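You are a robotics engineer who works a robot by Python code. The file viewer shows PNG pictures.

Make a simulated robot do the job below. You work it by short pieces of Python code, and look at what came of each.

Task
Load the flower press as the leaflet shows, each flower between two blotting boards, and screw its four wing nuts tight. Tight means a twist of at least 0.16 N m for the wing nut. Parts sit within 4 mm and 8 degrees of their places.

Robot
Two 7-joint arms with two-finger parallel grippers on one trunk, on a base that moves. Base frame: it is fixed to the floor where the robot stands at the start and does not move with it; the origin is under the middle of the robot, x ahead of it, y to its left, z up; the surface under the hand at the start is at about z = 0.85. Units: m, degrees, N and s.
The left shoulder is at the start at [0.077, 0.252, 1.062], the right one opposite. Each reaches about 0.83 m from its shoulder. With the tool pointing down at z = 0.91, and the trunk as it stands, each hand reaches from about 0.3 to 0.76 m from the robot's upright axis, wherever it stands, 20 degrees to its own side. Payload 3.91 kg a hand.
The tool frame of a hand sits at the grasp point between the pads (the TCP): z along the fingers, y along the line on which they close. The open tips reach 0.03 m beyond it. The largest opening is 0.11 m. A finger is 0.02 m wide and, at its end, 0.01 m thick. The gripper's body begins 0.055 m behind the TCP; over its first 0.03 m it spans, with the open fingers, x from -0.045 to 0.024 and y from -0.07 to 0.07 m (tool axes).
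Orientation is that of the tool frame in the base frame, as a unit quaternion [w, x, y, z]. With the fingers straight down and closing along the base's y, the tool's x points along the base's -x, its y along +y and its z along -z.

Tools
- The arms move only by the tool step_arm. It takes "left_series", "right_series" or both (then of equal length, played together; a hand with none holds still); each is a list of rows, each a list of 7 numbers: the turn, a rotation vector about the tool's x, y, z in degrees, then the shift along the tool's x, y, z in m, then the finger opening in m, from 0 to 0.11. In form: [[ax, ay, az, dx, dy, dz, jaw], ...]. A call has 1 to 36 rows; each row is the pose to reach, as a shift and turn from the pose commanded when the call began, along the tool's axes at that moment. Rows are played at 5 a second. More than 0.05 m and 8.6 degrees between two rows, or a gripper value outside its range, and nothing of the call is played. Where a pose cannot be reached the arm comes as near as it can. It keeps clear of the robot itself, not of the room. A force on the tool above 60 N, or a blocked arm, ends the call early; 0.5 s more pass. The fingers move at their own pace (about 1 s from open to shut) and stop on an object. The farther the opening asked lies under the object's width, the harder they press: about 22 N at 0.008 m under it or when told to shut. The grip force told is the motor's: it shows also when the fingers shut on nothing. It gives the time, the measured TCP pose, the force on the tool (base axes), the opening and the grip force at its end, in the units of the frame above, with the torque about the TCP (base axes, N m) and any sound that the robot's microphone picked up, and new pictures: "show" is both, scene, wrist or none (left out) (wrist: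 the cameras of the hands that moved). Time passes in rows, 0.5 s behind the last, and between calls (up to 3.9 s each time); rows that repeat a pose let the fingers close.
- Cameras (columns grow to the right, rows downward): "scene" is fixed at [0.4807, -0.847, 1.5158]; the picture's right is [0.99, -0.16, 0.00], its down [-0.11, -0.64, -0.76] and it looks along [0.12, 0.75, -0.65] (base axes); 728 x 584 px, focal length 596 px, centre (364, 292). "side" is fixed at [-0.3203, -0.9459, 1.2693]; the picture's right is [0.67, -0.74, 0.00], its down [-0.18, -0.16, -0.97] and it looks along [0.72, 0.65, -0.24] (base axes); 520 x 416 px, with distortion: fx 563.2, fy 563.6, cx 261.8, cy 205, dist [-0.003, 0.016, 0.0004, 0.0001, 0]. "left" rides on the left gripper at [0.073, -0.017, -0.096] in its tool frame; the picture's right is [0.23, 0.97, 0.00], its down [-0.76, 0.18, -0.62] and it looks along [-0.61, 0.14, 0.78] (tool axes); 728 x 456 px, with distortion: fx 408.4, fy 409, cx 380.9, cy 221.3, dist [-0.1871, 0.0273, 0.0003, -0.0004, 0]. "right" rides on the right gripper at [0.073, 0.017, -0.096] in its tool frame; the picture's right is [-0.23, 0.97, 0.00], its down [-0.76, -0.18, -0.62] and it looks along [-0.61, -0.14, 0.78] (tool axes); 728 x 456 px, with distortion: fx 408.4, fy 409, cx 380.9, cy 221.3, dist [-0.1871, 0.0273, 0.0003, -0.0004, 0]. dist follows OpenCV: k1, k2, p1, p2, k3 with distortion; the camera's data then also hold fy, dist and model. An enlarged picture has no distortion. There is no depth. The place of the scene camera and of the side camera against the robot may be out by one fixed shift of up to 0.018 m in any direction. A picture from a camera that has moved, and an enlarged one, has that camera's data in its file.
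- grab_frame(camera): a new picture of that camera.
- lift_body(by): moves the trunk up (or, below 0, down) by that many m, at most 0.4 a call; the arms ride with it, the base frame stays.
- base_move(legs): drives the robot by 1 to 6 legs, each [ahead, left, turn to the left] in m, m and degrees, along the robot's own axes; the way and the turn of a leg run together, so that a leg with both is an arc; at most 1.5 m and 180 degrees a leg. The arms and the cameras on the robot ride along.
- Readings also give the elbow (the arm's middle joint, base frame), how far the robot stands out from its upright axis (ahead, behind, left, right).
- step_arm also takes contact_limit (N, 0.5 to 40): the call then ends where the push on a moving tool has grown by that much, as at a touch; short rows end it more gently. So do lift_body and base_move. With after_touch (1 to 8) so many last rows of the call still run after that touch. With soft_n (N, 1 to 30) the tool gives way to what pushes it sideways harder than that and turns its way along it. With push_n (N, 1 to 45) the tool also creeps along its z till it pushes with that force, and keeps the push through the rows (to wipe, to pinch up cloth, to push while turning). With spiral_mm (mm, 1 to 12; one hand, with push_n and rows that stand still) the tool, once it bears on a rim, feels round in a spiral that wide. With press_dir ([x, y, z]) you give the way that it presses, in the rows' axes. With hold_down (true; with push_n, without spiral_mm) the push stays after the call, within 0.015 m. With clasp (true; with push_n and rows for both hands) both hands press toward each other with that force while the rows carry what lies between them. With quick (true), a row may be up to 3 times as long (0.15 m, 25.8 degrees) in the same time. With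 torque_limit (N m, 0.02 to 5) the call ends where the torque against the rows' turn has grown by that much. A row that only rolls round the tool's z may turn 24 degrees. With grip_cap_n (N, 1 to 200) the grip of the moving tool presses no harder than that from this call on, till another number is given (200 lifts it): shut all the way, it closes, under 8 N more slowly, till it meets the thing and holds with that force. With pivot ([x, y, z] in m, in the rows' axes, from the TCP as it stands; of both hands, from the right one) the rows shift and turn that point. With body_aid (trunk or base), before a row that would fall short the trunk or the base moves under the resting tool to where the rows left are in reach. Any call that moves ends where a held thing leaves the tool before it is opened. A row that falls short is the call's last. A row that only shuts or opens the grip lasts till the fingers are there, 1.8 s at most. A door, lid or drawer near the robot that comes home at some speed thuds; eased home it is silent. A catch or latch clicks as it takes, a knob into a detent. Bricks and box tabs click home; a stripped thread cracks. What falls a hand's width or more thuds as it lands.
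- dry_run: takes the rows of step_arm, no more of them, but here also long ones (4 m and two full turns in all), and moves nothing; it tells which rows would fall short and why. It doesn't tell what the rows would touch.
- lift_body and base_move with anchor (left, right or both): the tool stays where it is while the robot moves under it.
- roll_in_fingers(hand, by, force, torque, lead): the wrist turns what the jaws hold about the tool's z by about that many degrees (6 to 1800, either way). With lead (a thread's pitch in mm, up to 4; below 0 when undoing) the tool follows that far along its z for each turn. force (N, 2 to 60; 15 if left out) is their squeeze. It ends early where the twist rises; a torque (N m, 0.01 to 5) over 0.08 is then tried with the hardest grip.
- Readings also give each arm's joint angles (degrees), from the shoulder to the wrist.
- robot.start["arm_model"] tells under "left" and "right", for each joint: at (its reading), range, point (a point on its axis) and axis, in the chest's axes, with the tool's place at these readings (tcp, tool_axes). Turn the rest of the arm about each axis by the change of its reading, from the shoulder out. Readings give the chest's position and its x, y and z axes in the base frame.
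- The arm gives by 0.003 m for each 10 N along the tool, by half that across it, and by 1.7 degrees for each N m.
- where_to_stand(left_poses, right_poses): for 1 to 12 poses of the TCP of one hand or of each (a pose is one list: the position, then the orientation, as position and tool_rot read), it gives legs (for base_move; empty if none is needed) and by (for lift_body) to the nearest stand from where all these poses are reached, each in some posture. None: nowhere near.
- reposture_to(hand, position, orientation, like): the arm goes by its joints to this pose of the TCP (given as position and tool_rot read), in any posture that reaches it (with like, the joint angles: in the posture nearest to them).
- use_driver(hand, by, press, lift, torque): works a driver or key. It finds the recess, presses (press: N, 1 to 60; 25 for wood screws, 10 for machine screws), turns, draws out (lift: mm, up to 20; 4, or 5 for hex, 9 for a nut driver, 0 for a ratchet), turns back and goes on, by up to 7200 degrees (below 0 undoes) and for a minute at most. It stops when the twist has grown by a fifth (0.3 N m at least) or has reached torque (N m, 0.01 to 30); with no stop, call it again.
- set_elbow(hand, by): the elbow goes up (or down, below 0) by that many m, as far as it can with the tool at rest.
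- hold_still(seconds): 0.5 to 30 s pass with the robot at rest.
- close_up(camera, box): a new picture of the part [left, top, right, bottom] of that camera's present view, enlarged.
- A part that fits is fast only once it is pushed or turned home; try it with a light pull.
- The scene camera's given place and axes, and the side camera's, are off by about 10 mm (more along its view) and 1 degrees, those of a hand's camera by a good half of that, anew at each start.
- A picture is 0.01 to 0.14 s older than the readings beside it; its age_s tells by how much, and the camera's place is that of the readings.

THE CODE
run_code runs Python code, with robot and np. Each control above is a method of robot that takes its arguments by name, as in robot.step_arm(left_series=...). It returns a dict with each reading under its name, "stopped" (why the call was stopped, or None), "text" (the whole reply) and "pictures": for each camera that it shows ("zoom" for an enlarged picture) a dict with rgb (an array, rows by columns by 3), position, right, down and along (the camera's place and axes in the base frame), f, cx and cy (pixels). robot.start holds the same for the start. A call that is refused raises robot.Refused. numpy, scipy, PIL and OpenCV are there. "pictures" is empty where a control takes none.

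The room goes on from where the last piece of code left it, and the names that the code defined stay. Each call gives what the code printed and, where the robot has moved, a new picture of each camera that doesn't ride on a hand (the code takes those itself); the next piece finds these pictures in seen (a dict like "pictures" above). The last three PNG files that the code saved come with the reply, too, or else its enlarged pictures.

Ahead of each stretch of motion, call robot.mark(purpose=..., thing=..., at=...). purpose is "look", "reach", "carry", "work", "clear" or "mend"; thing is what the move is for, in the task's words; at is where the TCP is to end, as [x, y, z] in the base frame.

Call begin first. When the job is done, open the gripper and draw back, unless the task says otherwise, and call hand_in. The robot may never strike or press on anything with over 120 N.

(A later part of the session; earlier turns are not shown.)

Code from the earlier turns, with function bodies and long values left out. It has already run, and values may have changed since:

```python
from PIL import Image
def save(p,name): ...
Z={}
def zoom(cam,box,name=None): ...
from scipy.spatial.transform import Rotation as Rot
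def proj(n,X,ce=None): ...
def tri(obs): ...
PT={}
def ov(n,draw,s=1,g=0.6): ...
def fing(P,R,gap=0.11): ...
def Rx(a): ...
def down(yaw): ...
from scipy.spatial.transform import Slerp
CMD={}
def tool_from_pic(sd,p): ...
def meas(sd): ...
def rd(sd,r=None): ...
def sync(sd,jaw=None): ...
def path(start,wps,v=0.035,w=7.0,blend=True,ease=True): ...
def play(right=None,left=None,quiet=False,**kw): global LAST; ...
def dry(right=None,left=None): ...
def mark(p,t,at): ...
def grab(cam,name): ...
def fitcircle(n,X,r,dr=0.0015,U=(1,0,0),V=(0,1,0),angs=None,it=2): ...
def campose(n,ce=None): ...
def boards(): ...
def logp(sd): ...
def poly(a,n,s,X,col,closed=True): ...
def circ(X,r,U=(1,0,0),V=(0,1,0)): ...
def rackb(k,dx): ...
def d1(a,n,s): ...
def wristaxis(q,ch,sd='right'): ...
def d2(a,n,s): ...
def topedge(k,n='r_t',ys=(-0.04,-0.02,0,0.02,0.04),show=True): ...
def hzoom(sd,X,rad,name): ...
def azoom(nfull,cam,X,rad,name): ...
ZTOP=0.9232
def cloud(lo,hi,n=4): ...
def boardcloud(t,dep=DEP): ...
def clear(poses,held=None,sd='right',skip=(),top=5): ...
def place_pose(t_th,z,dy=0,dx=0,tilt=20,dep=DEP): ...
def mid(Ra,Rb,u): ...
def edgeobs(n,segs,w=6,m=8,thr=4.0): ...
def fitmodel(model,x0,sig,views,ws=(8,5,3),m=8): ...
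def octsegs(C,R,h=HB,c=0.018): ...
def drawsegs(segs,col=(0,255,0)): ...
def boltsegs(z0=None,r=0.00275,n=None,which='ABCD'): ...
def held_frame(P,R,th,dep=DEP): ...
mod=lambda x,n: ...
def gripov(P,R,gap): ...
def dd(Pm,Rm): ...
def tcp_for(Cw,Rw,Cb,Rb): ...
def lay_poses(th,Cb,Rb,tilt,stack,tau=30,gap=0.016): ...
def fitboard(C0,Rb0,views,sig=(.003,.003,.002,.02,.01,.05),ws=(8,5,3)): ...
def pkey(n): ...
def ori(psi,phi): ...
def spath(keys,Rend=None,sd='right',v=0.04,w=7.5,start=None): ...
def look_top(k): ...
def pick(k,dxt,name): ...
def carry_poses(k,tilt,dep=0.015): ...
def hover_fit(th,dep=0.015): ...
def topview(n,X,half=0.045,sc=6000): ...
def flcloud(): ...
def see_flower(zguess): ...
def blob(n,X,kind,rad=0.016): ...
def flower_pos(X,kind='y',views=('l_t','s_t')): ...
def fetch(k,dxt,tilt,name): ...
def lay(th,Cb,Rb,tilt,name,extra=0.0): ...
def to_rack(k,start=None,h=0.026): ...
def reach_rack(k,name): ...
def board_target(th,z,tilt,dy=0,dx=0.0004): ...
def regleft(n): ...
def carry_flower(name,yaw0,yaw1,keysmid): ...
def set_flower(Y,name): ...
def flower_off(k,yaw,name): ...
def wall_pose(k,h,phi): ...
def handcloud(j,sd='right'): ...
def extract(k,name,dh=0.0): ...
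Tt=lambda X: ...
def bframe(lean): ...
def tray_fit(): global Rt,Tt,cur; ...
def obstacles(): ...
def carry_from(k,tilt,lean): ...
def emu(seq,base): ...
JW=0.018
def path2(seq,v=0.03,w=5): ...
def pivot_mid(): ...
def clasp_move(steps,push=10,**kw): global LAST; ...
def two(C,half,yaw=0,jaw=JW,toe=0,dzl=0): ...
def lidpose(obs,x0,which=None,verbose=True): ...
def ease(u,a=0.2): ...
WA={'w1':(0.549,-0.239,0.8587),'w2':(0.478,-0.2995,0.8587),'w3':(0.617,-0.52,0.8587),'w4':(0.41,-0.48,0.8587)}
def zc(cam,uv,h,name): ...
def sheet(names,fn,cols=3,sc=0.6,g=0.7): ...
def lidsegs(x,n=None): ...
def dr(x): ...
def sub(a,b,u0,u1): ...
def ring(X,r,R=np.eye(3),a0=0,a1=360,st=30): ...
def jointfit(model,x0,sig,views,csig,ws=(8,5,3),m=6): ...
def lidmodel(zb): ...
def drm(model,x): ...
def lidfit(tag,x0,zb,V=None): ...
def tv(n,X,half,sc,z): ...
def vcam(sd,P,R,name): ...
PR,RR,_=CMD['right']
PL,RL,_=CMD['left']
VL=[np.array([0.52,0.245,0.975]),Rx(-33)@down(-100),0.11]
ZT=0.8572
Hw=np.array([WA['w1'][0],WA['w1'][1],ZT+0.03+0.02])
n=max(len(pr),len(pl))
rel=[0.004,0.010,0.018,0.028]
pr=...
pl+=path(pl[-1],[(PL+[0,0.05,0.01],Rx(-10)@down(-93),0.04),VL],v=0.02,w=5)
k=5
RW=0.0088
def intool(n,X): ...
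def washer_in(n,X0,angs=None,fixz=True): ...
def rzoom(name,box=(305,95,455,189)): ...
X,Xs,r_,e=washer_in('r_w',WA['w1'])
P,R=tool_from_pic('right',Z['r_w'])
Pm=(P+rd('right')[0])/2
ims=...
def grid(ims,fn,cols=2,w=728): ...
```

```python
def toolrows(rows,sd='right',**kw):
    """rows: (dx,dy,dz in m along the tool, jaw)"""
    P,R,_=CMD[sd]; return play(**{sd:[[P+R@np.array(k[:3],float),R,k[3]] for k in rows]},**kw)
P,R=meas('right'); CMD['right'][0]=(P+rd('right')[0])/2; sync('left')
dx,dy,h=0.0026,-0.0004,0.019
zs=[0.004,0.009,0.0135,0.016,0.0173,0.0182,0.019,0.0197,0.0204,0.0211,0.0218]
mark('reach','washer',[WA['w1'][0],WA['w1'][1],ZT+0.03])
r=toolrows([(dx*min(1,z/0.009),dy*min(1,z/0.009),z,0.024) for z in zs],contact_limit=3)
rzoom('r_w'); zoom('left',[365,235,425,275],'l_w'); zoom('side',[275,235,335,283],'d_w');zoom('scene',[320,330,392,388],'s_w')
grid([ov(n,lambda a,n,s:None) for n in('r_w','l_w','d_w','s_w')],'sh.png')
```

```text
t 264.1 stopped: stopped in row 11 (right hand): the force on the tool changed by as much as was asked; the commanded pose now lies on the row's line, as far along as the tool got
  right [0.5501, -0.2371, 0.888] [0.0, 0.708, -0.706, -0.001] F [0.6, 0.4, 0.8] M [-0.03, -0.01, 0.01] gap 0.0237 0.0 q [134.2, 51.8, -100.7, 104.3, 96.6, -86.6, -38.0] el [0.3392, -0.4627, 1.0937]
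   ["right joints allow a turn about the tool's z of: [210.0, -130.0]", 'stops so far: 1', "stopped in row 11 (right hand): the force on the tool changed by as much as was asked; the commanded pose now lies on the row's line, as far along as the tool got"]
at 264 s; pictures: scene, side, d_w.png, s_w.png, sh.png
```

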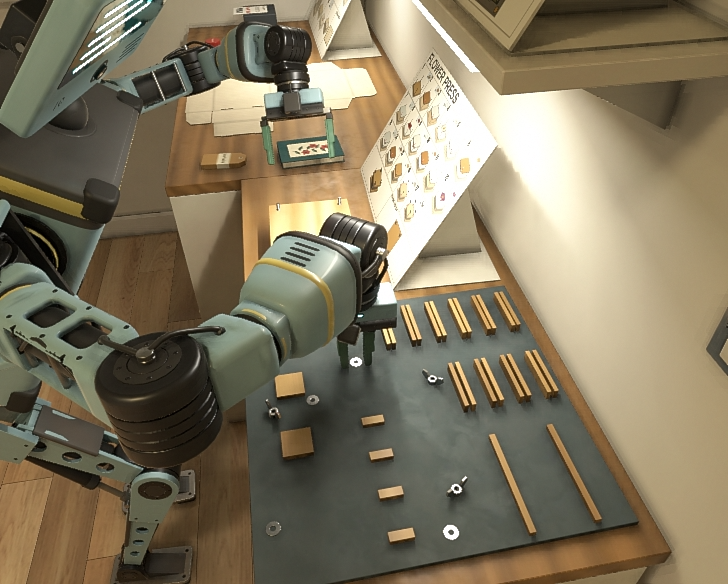

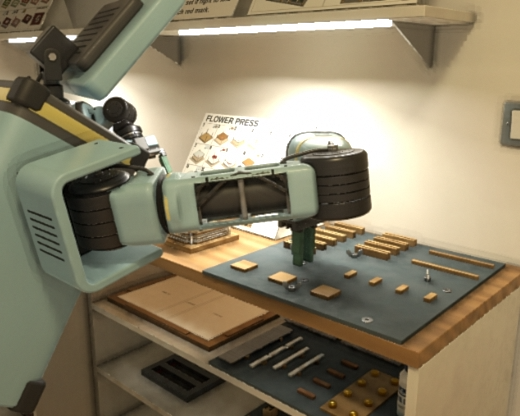

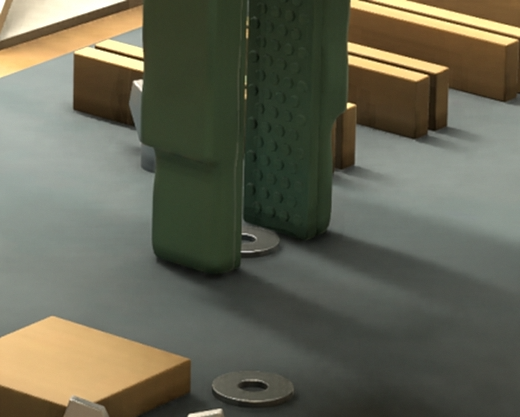

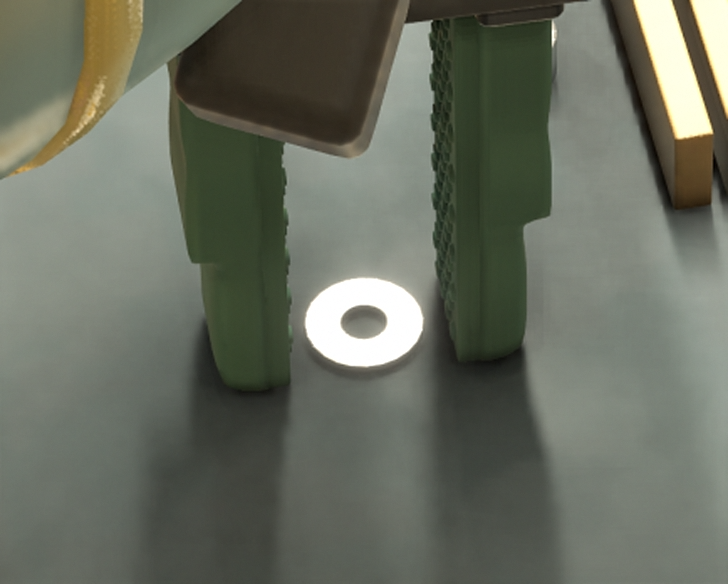

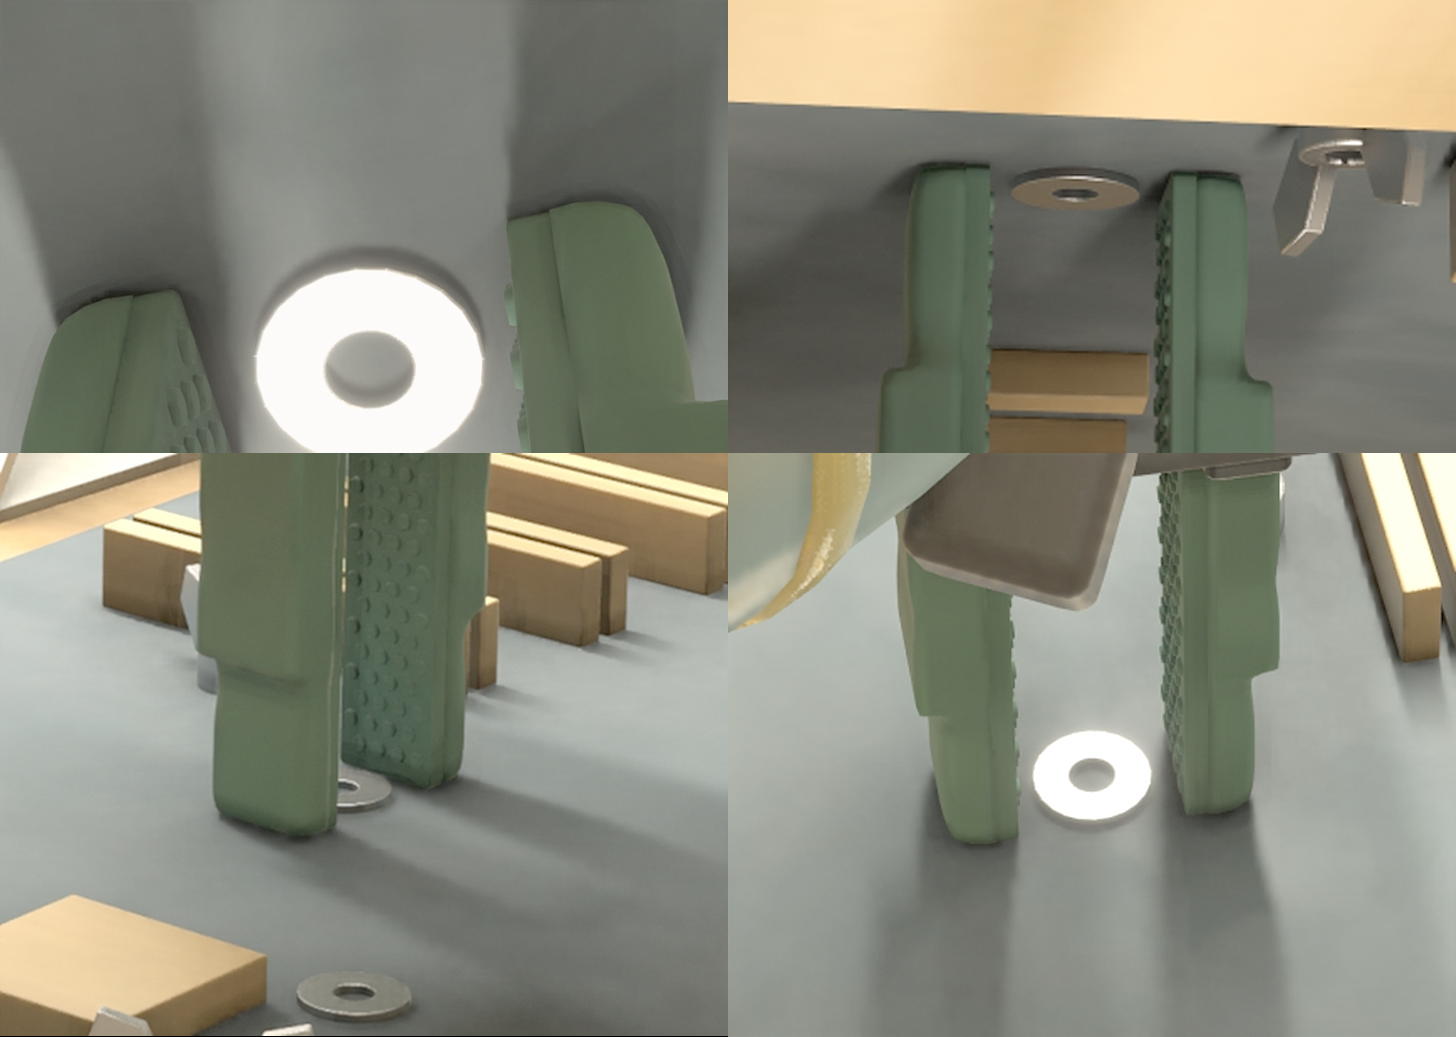

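```python
RB=(310,120,450,208)
r=toolrows([(0,0,0.0006,0.020),(0,0,0.0006,0.008)],grip_cap_n=10)
rzoom('r_w',RB); zoom('left',[365,235,425,275],'l_w')
P,R=tool_from_pic('right',Z['r_w']); X,Xs,r_,e=washer_in('r_w',P+R@[0,0,0.0284],angs=list(range(30,151,5))+list(range(210,331,5))); print(r_,e,'tool',np.round(intool('r_w',X)*1e3,1),np.round(intool('r_w',Xs)*1e3,1))
grid([ov(n,lambda a,n,s:None) for n in('r_w','l_w')],'sh.png')
```

```text
t 265.1 stopped: None
  right [0.5501, -0.2371, 0.888] [0.0, 0.708, -0.706, 0.0] F [0.0, 0.3, 0.7] M [-0.02, -0.02, 0.0] gap 0.0163 9.2 q [134.2, 51.8, -100.7, 104.4, 96.4, -86.6, -37.9] el [0.3392, -0.4627, 1.0937]
   ["right joints allow a turn about the tool's z of: [210.0, -130.0]", 'stops so far: 1']
0.008655292719824475 2.766472824265124e-05 tool [ 0.7 -0.4 28.4] [-0.5 -0.7 30.5]
at 265 s; pictures: scene, side, r_w.png, l_w.png, sh.png
```

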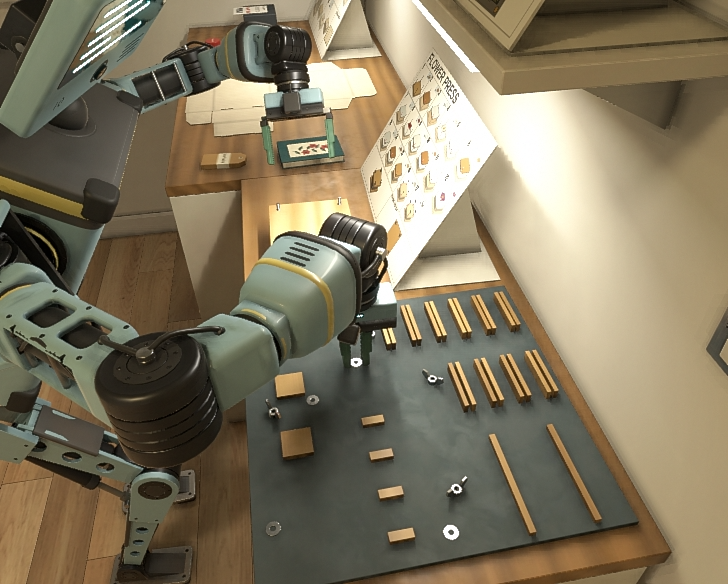

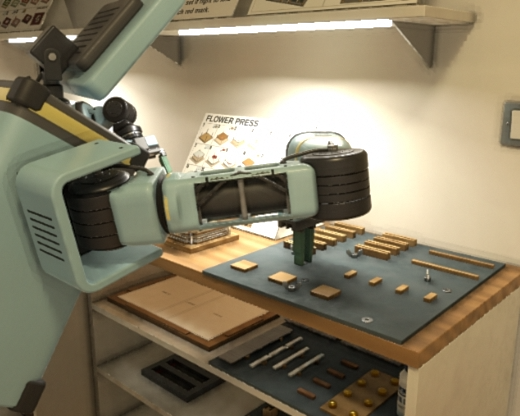

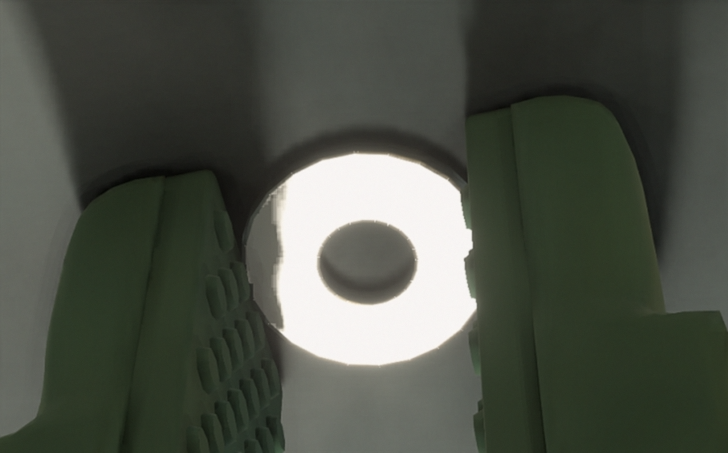

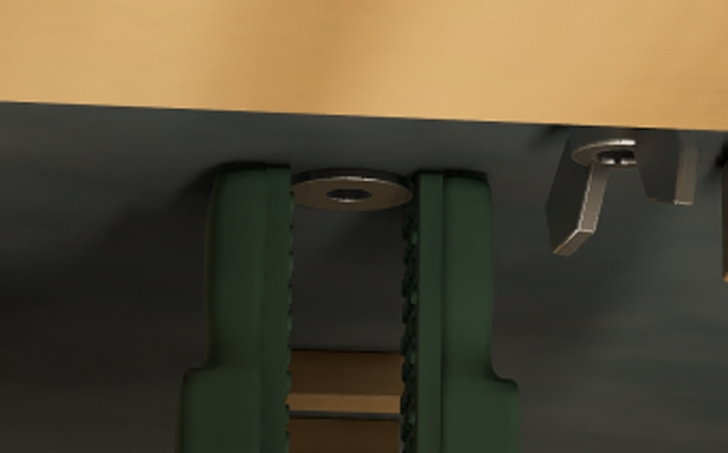

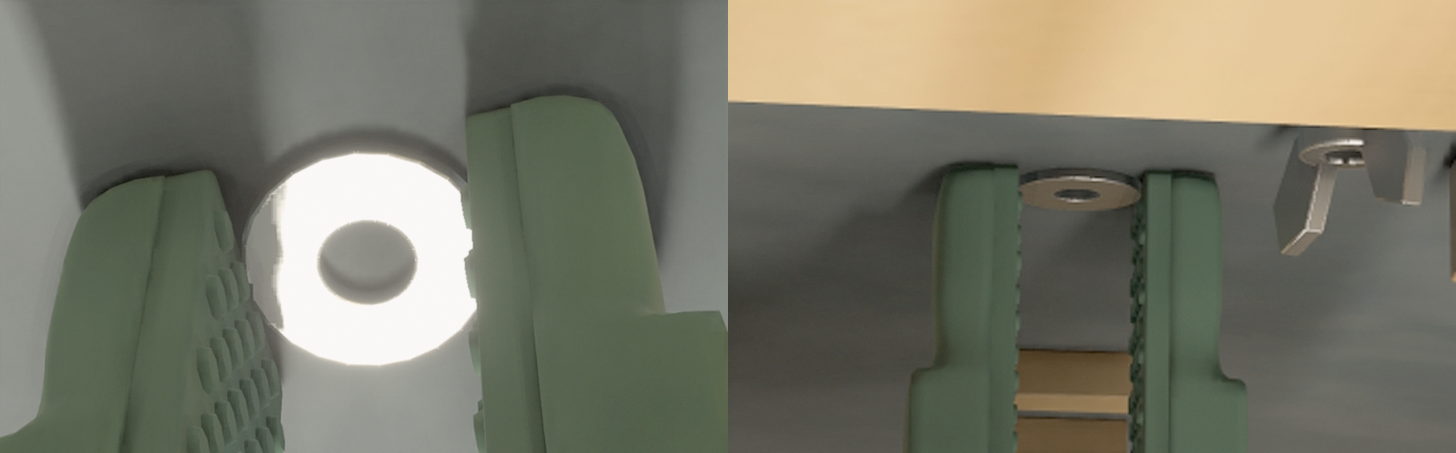

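```python
BT={k:np.array([*(PT[k+'t'][:2]+PT[k+'b'][:2])/2,ZTOP]) for k in 'ABCD'}
def bzoom(sd,X,rad,name):
    p=robot.grab_frame(camera=sd)['pictures'][sd]; nm={'left':'l','right':'r','scene':'s','side':'d'}[sd]+'_tmp'; Z[nm]=p
    uv=proj(nm,np.array(X)); c,R=campose(nm); h=rad*p['f']/np.linalg.norm(np.array(X)-c)
    return zc(sd,uv,h,name)
for k in 'ABCD': bzoom('left',BT[k]-[0,0,0.003],0.016,'l_bolt'+k)
def carry(tgt,Rend,jaw,up=0.022,zc_=0.972,v=0.04):
    P0,R0,_=CMD['right']; tgt=np.array(tgt); dv=tgt-P0; L=np.linalg.norm(dv[:2]); u=np.append(dv[:2]/L,0)
    s_in=(-0.05-P0[1])/u[1]; s_in=min(s_in,L-0.04)
    sl=Slerp([0,1],Rot.from_matrix([R0,Rend])); f=lambda s: sl(min(1,s/(L-0.02))).as_matrix()
    A=P0+[0,0,up]+u*0.003; B=P0+u*s_in; B[2]=zc_; C=P0+u*(L-0.015); C[2]=zc_-0.003
    M=P0+u*s_in*0.4; M[2]=P0[2]+0.75*(zc_-P0[2])
    first=[[P0+[0,0,0.003],R0,jaw],[P0+[0,0,0.010],R0,jaw]]
    return first+path(first[-1],[(A,R0,jaw),(M,f(s_in*0.4),jaw),(B,f(s_in),jaw),(C,Rend,jaw),(tgt,Rend,jaw)],v=v,w=8)
T=BT['C']+[0,0,0.035]; ps=carry(T,down(90),0.008); print(len(ps),np.round([p[0] for p in ps],3)); r=dry(right=ps); clear(ps[2:])
grid([ov('l_bolt'+k,lambda a,n,s:poly(a,n,s,circ(BT[k],0.0023),(0,255,0))) for k in 'ABCD'],'sh.png')
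```

```text
13 [[ 0.552 -0.239  0.889]
 [ 0.552 -0.239  0.896]
 [ 0.553 -0.227  0.912]
 [ 0.555 -0.195  0.932]
 [ 0.557 -0.161  0.949]
 [ 0.56  -0.124  0.958]
 [ 0.562 -0.086  0.965]
 [ 0.565 -0.048  0.971]
 [ 0.567 -0.01   0.971]
 [ 0.57   0.029  0.97 ]
 [ 0.573  0.067  0.97 ]
 [ 0.575  0.105  0.966]
 [ 0.576  0.12   0.958]]
every row is in reach
  clear: [(('fing', 'boltC'), 5, 10), (('fing', 'stuff'), 8, 0), (('fing', 'boltB'), 18, 6), (('fing', 'mat'), 25, 0), (('fing', 'railsW'), 30, 0)]
at 265 s; pictures: scene, side, sh.png
```

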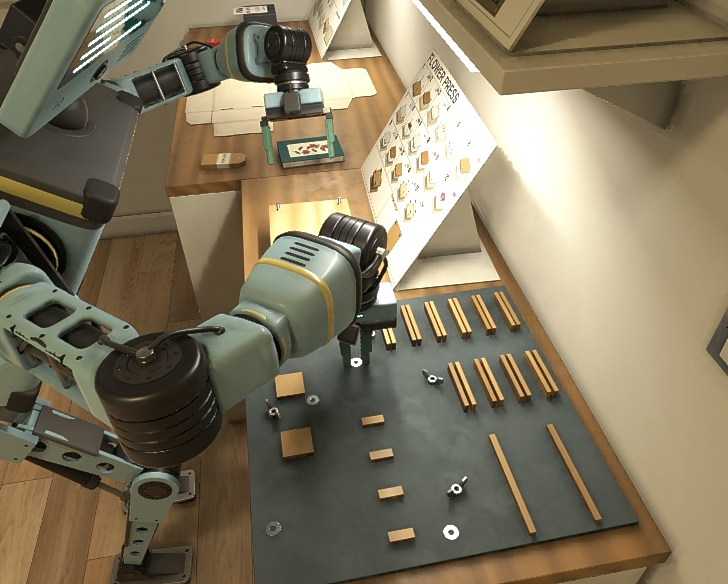

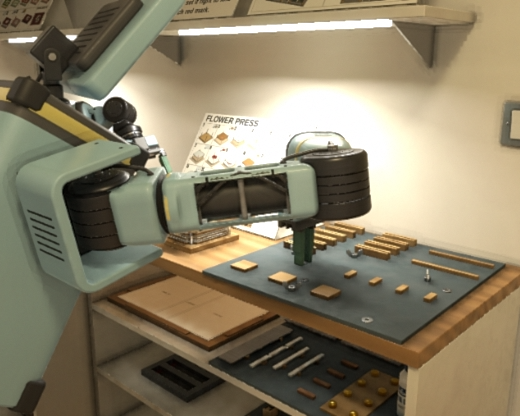

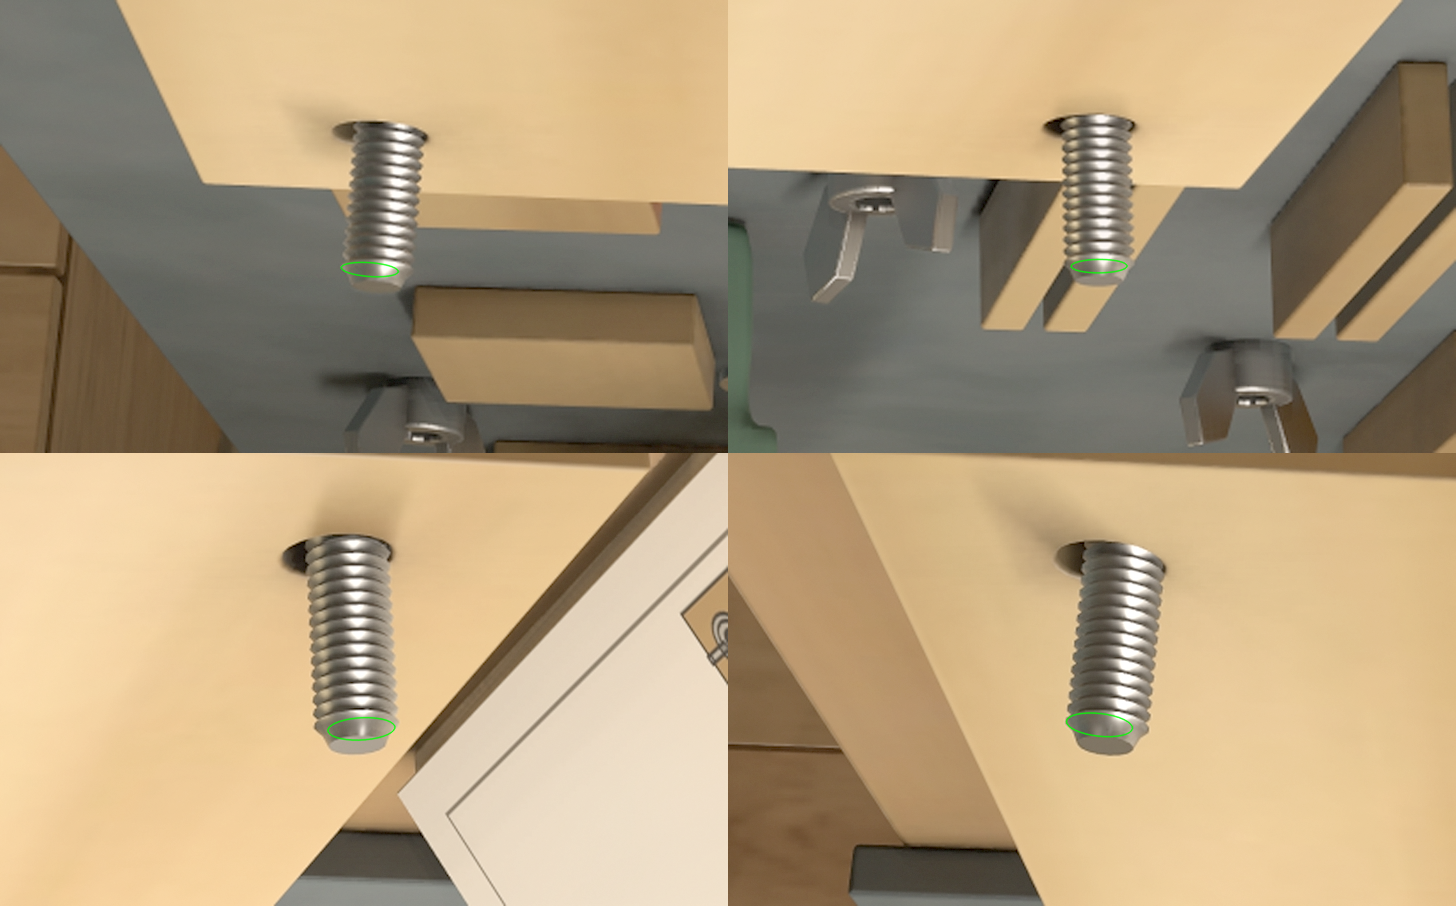

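```python
mark('carry','washer',T)
r=play(right=ps)
rzoom('r_w',RB); bzoom('left',BT['C']+[0,0,0.002],0.016,'l_w')
grid([ov(n,lambda a,n,s:None) for n in('r_w','l_w')],'sh.png')
```

```text
t 268.1 stopped: None
  right [0.5737, 0.1205, 0.9587] [-0.001, 0.708, -0.706, -0.001] F [0.2, -0.3, 0.0] M [0.04, -0.03, 0.01] gap 0.0163 8.4 q [137.5, -6.6, -94.7, 60.4, 105.8, -91.6, -23.0] el [0.4252, -0.1523, 1.1329]
   ["right joints allow a turn about the tool's z of: [200.0, -150.0]", 'stops so far: 1']
at 268 s; pictures: scene, side, r_w.png, sh.png
```

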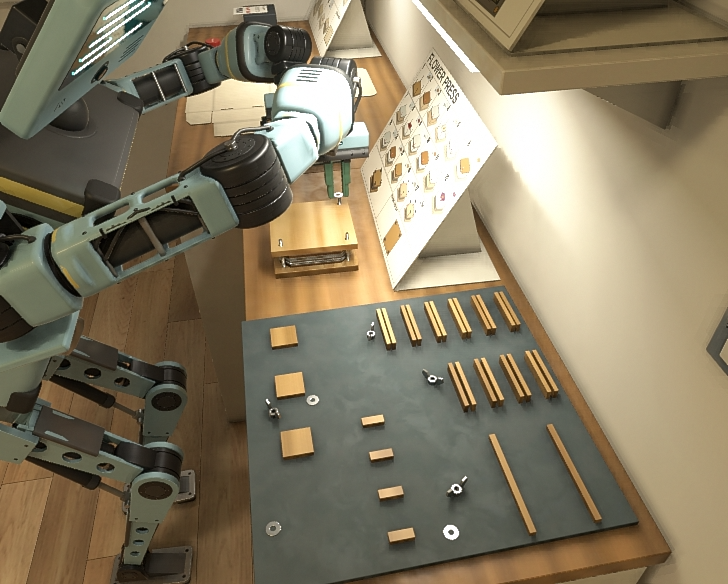

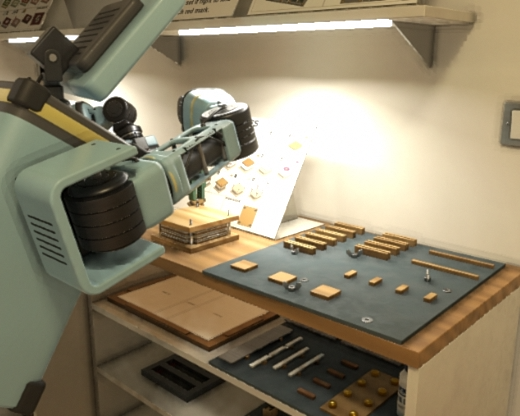

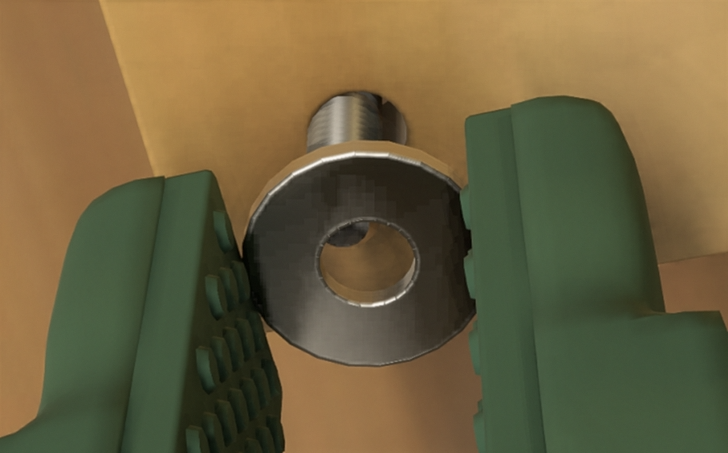

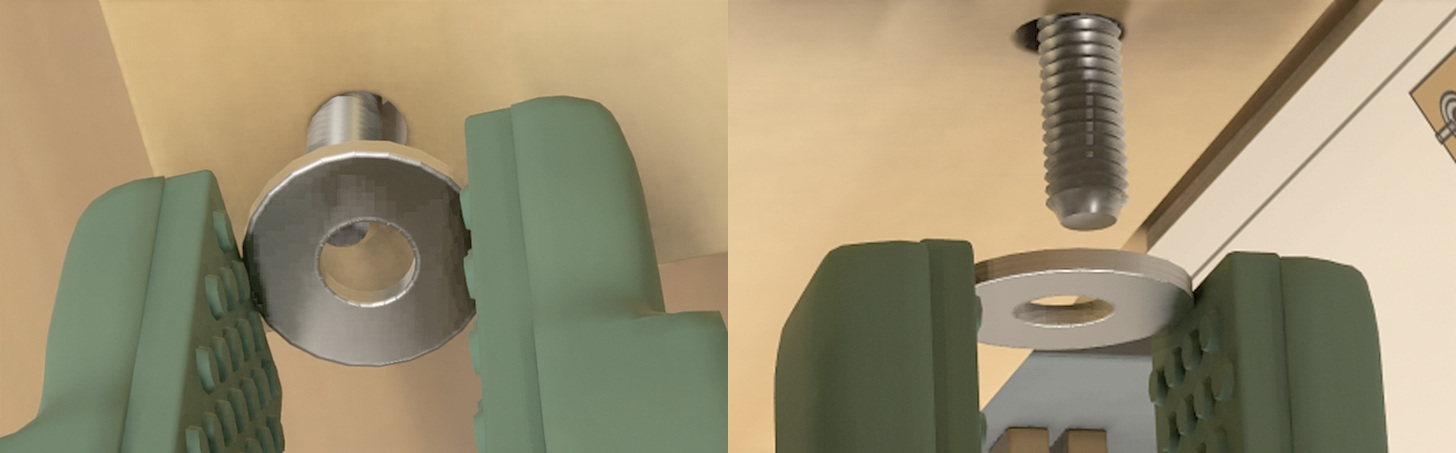

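```python
def reloff(ra,la,wr,wl,br,bl):
    W=tri({ra:wr,la:wl}); B=tri({ra:br,la:bl})
    print('washer',np.round(W,4),'bolt',np.round(B,4),'bolt-washer mm',np.round((B-W)*1e3,2),'| res',np.round(proj(la,W)-wl,1),np.round(proj(la,B)-bl,1),'| washer in tool',np.round(intool(ra,W)*1e3,1)); return B-W,W,B
d,W,B=reloff('r_w','l_w',(367,261),(335,312),(345,224),(361,221))
bzoom('scene',BT['C']+[0,0,0.002],0.03,'s_w')
def dd(a,n,s):
    poly(a,n,s,circ(W,0.00345),(0,255,0)); poly(a,n,s,circ(W,RW),(0,255,0)); poly(a,n,s,circ(B,0.002),(255,0,0)); poly(a,n,s,circ(B-[0,0,0.0137],0.003),(255,0,0))
grid([ov(n,dd) for n in('r_w','l_w','s_w')],'sh.png')
```

```text
washer [0.5749 0.1189 0.9312] bolt [0.5768 0.1195 0.9245] bolt-washer mm [ 1.91  0.64 -6.73] | res [15.7  3.4] [14.3  3. ] | washer in tool [ 1.7  0.8 27.7]
at 268 s; pictures: sh.png
```

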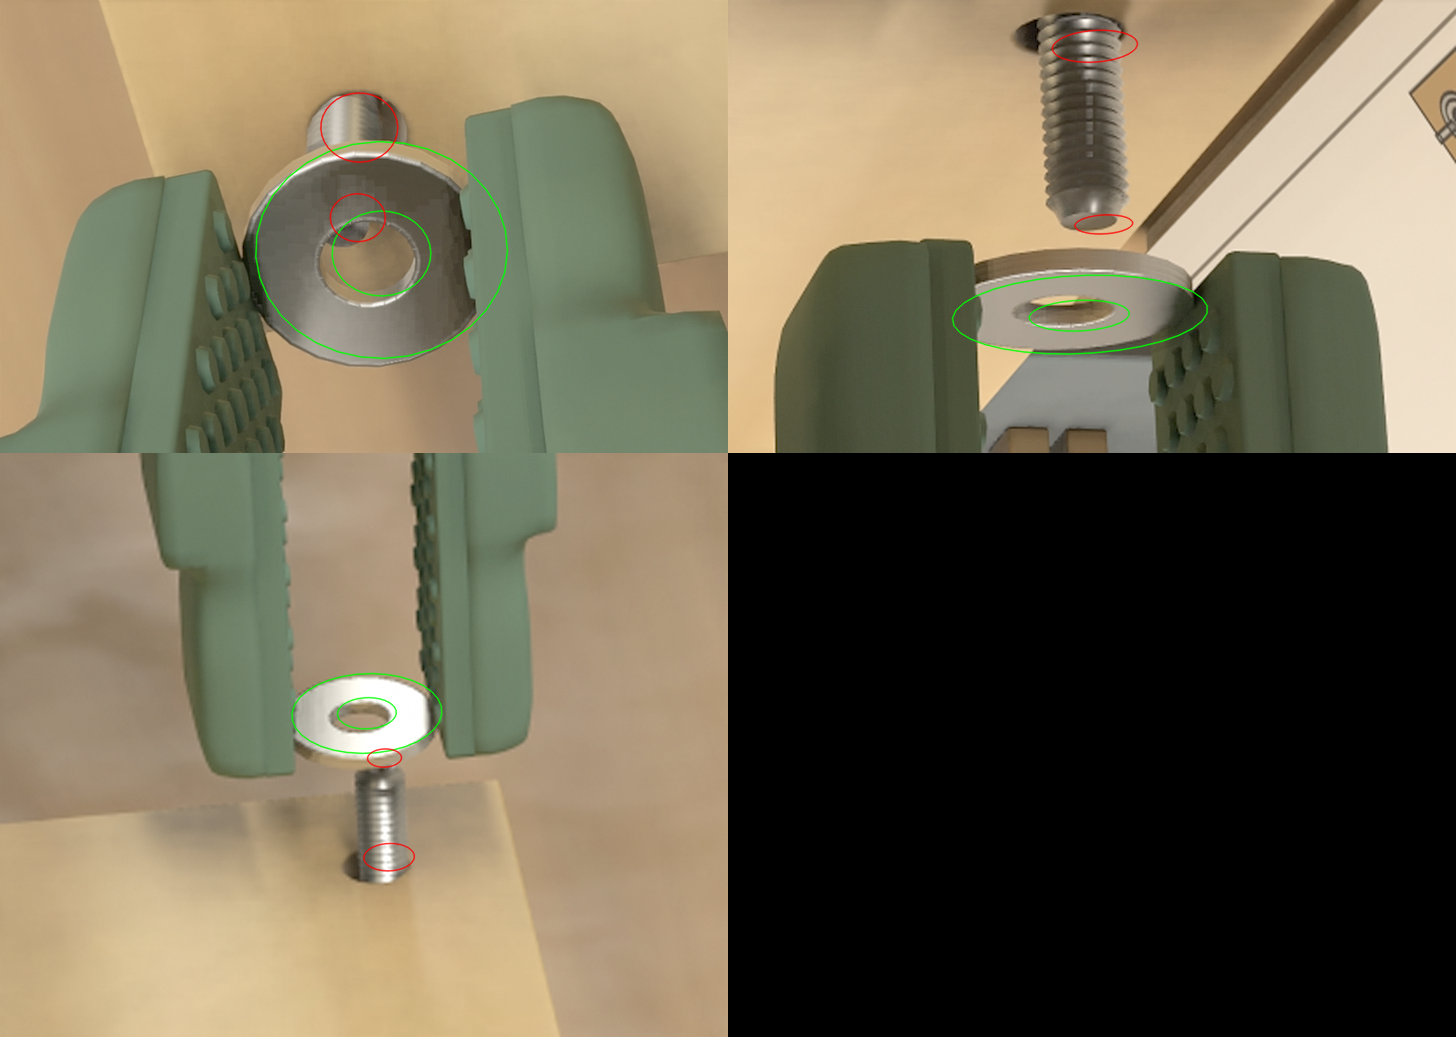

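```python
def wrows(rows,sd='right',**kw):
    P,R,_=CMD[sd]; return play(**{sd:[[P+np.array(k[:3],float),R,k[3]] for k in rows]},**kw)
def thread_washer(d,tot):
    gap=-d[2]-0.0016
    zs=[gap*0.2,gap*0.5,gap*0.8,gap+0.0003,gap+0.0018,gap+0.0035,gap+0.006,gap+0.009,gap+0.0115,gap+tot]; f=[0.6,1]+[1]*8
    return wrows([(d[0]*a,d[1]*a,-z,0.008) for z,a in zip(zs,f)],contact_limit=3)
mark('carry','washer',BT['C']+[0,0,0.017])
r=thread_washer(d,0.0133)
rzoom('r_w',RB); bzoom('left',BT['C']+[0,0,-0.006],0.016,'l_w')
grid([ov(n,lambda a,n,s:None) for n in('r_w','l_w')],'sh.png')
```

```text
t 270.4 stopped: None
  right [0.576, 0.1218, 0.9403] [-0.001, 0.708, -0.706, -0.001] F [0.6, -0.4, -0.5] M [0.0, -0.04, 0.01] gap 0.0163 8.4 q [135.6, -6.6, -95.3, 60.9, 104.4, -90.3, -22.8] el [0.4292, -0.1524, 1.1242]
   ["right joints allow a turn about the tool's z of: [200.0, -150.0]", 'stops so far: 1']
at 270 s; pictures: scene, side, r_w.png, sh.png
```

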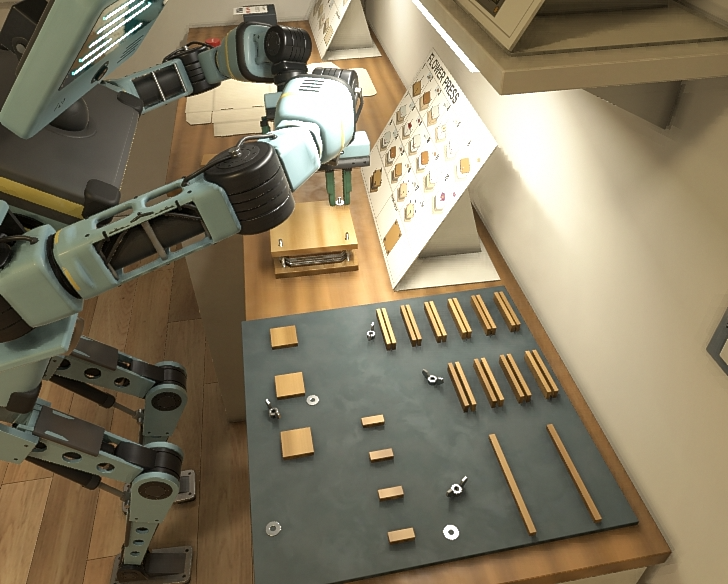

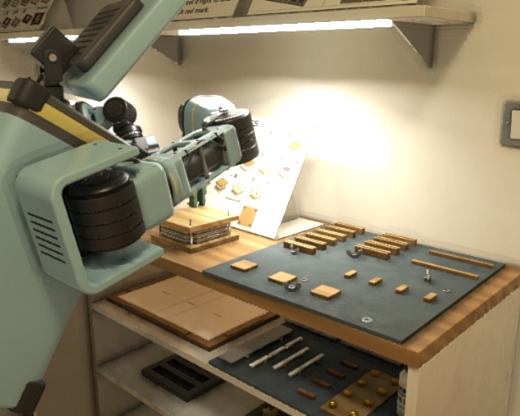

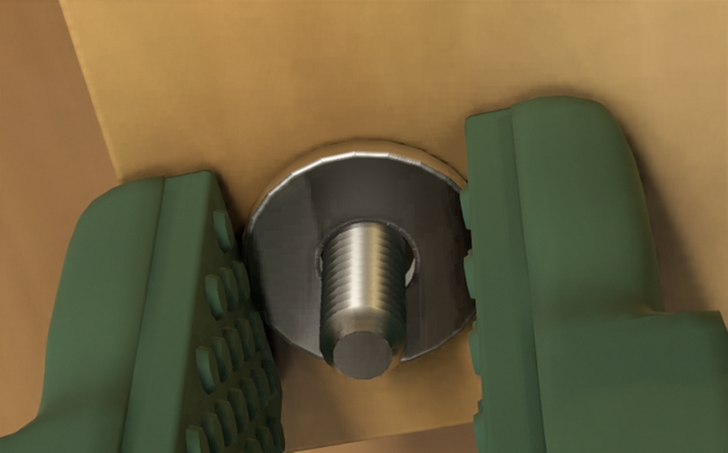

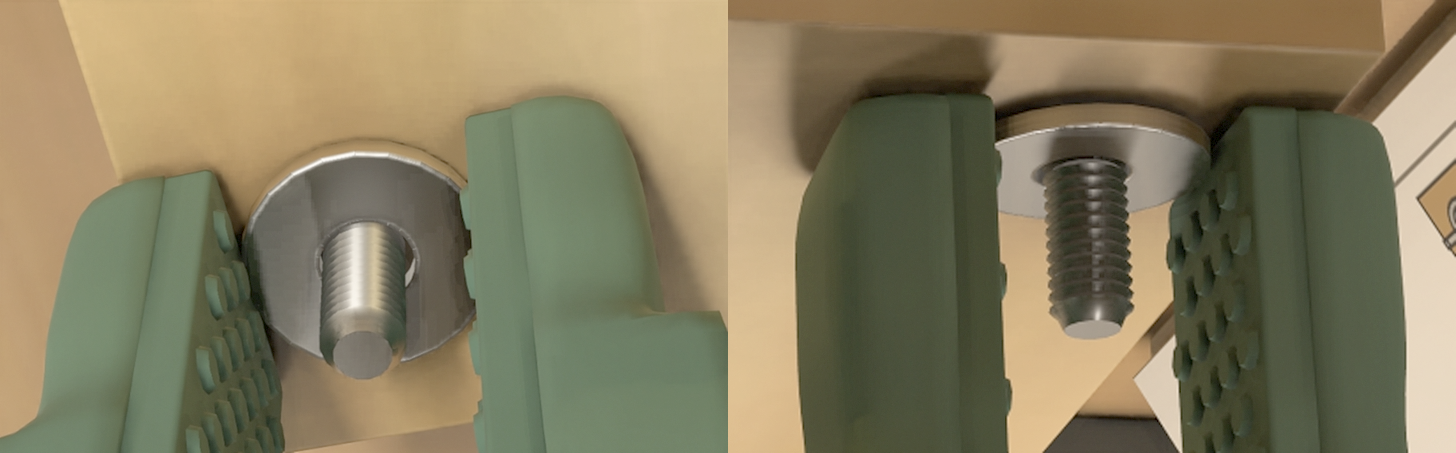

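```python
CMD['right'][0][:2]=BT['C'][:2]; CMD['right'][1]=down(90); print(CMD['right'][0])
def fetch(tgt,Rend,jaw,jaw0,zc_=0.972,v=0.042,w=8):
    """from a bolt, fingers opening, up and across to hover over a part on the tray"""
    P0,R0,j0=CMD['right']; tgt=np.array(tgt,float); dv=tgt-P0; L=np.linalg.norm(dv[:2]); u=np.append(dv[:2]/L,0)
    s_out=max(0.03,(-0.045-P0[1])/u[1])
    sl=Slerp([0,1],Rot.from_matrix([R0,Rend])); f=lambda s: sl(min(1,s/(L-0.01))).as_matrix()
    A=P0.copy(); A[2]=zc_-0.004; A2=P0+u*0.02; A2[2]=zc_; B=P0+u*s_out; B[2]=zc_; C=P0+u*(L-0.025); C[2]=tgt[2]+0.02
    first=[[P0.copy(),R0,jaw0],[P0+[0,0,0.004],R0,jaw0],[P0+[0,0,0.014],R0,jaw0]]
    return first+path(first[-1],[(A,R0,jaw0),(A2,R0,jaw0),(B,f(s_out),jaw),(C,f(L-0.025),jaw),(tgt,Rend,jaw)],v=v,w=w)
Hw=np.array([WA['w2'][0],WA['w2'][1],ZT+0.03+0.018])
ps=fetch(Hw,down(135),0.025,0.026); print(len(ps),np.round([p[0] for p in ps],3)); r=dry(right=ps); clear(ps[3:])
```

```text
[0.5761 0.1196 0.9398]
15 [[ 0.576  0.12   0.94 ]
 [ 0.576  0.12   0.944]
 [ 0.576  0.12   0.954]
 [ 0.574  0.109  0.967]
 [ 0.565  0.071  0.972]
 [ 0.555  0.031  0.972]
 [ 0.546 -0.01   0.972]
 [ 0.537 -0.05   0.97 ]
 [ 0.528 -0.089  0.963]
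 [ 0.518 -0.129  0.955]
 [ 0.509 -0.169  0.947]
 [ 0.5   -0.208  0.939]
 [ 0.491 -0.248  0.931]
 [ 0.482 -0.285  0.916]
 [ 0.479 -0.299  0.905]]
every row is in reach
  clear: [(('fing', 'stuff'), 1, 11), (('fing', 'boltC'), 16, 0), (('fing', 'mat'), 18, 11), (('fing', 'boltB'), 19, 3), (('fing', 'table'), 24, 11)]
at 270 s; pictures: scene, side
```

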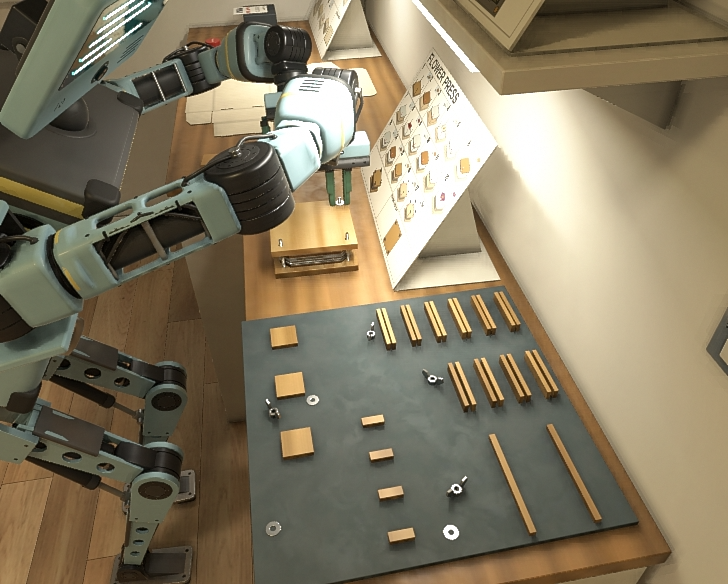

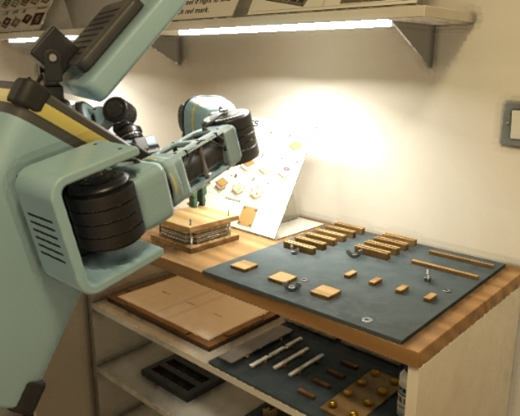

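```python
def release_and_fetch(ps,thing,nxt):
    mark('clear',thing,ps[0][0]); play(right=ps[:1],quiet=True)
    mark('reach',nxt,ps[-1][0]); return play(right=ps[1:])
def aim_washer(k):
    rzoom('r_w'); X,Xs,r_,e=washer_in('r_w',WA[k]); P,R=tool_from_pic('right',Z['r_w'])
    hz=CMD['right'][0][2]-WA[k][2]; c=intool('r_w',campose('r_w')[0]); t=intool('r_w',X); t2=c+(t-c)*(hz-c[2])/(t[2]-c[2])
    print(np.round(X,4),round(r_,5),round(e,5),'tool',np.round(t*1e3,1),'by size',np.round(intool('r_w',Xs)*1e3,1),'by cmd height',np.round(t2*1e3,1),'scene-cmd in tool',np.round(CMD['right'][1].T@(WA[k]-CMD['right'][0])*1e3,1))
    grab('right','r_c'); Pd=P+R@[t2[0],t2[1]+0.0005,t2[2]-0.0284]
    grid([ov('r_w',lambda a,n,s:poly(a,n,s,circ(X,r_),(0,255,0))),ov('r_c',fing(Pd,R,0.024))],'sh.png'); return t2
r=release_and_fetch(ps,'washer','washer'); logp('right'); t=aim_washer('w2')
bzoom('left',BT['C']+[0,0,-0.006],0.016,'l_w'); save(Z['l_w'],'l_w.png')
```

```text
t 274.3 stopped: None
  right [0.4795, -0.2979, 0.9058] [-0.004, 0.924, -0.382, 0.001] F [-0.2, -0.1, 0.4] M [0.01, 0.0, -0.02] gap 0.0255 0.0 q [134.8, 68.2, -96.0, 118.9, 96.4, -92.0, -84.1] el [0.2609, -0.5154, 1.081]
   ["right joints allow a turn about the tool's z of: [250.0, -80.0]", 'stops so far: 1']
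  cam-cmd mm [0.8 0.5 0.6] deg [ 0.25 -0.18  0.18] | read-cmd [0.5 1.3 0.6] [ 0.38 -0.28  0.08]
[ 0.479  -0.3     0.8586] 0.0089 2e-05 tool [ 0.5  1.8 47.1] by size [ 1.3  1.9 45.5] by cmd height [ 0.8  1.8 46.6] scene-cmd in tool [ 0.  -0.  46.6]
at 274 s; pictures: scene, side, r_c.png, sh.png, l_w.png
```

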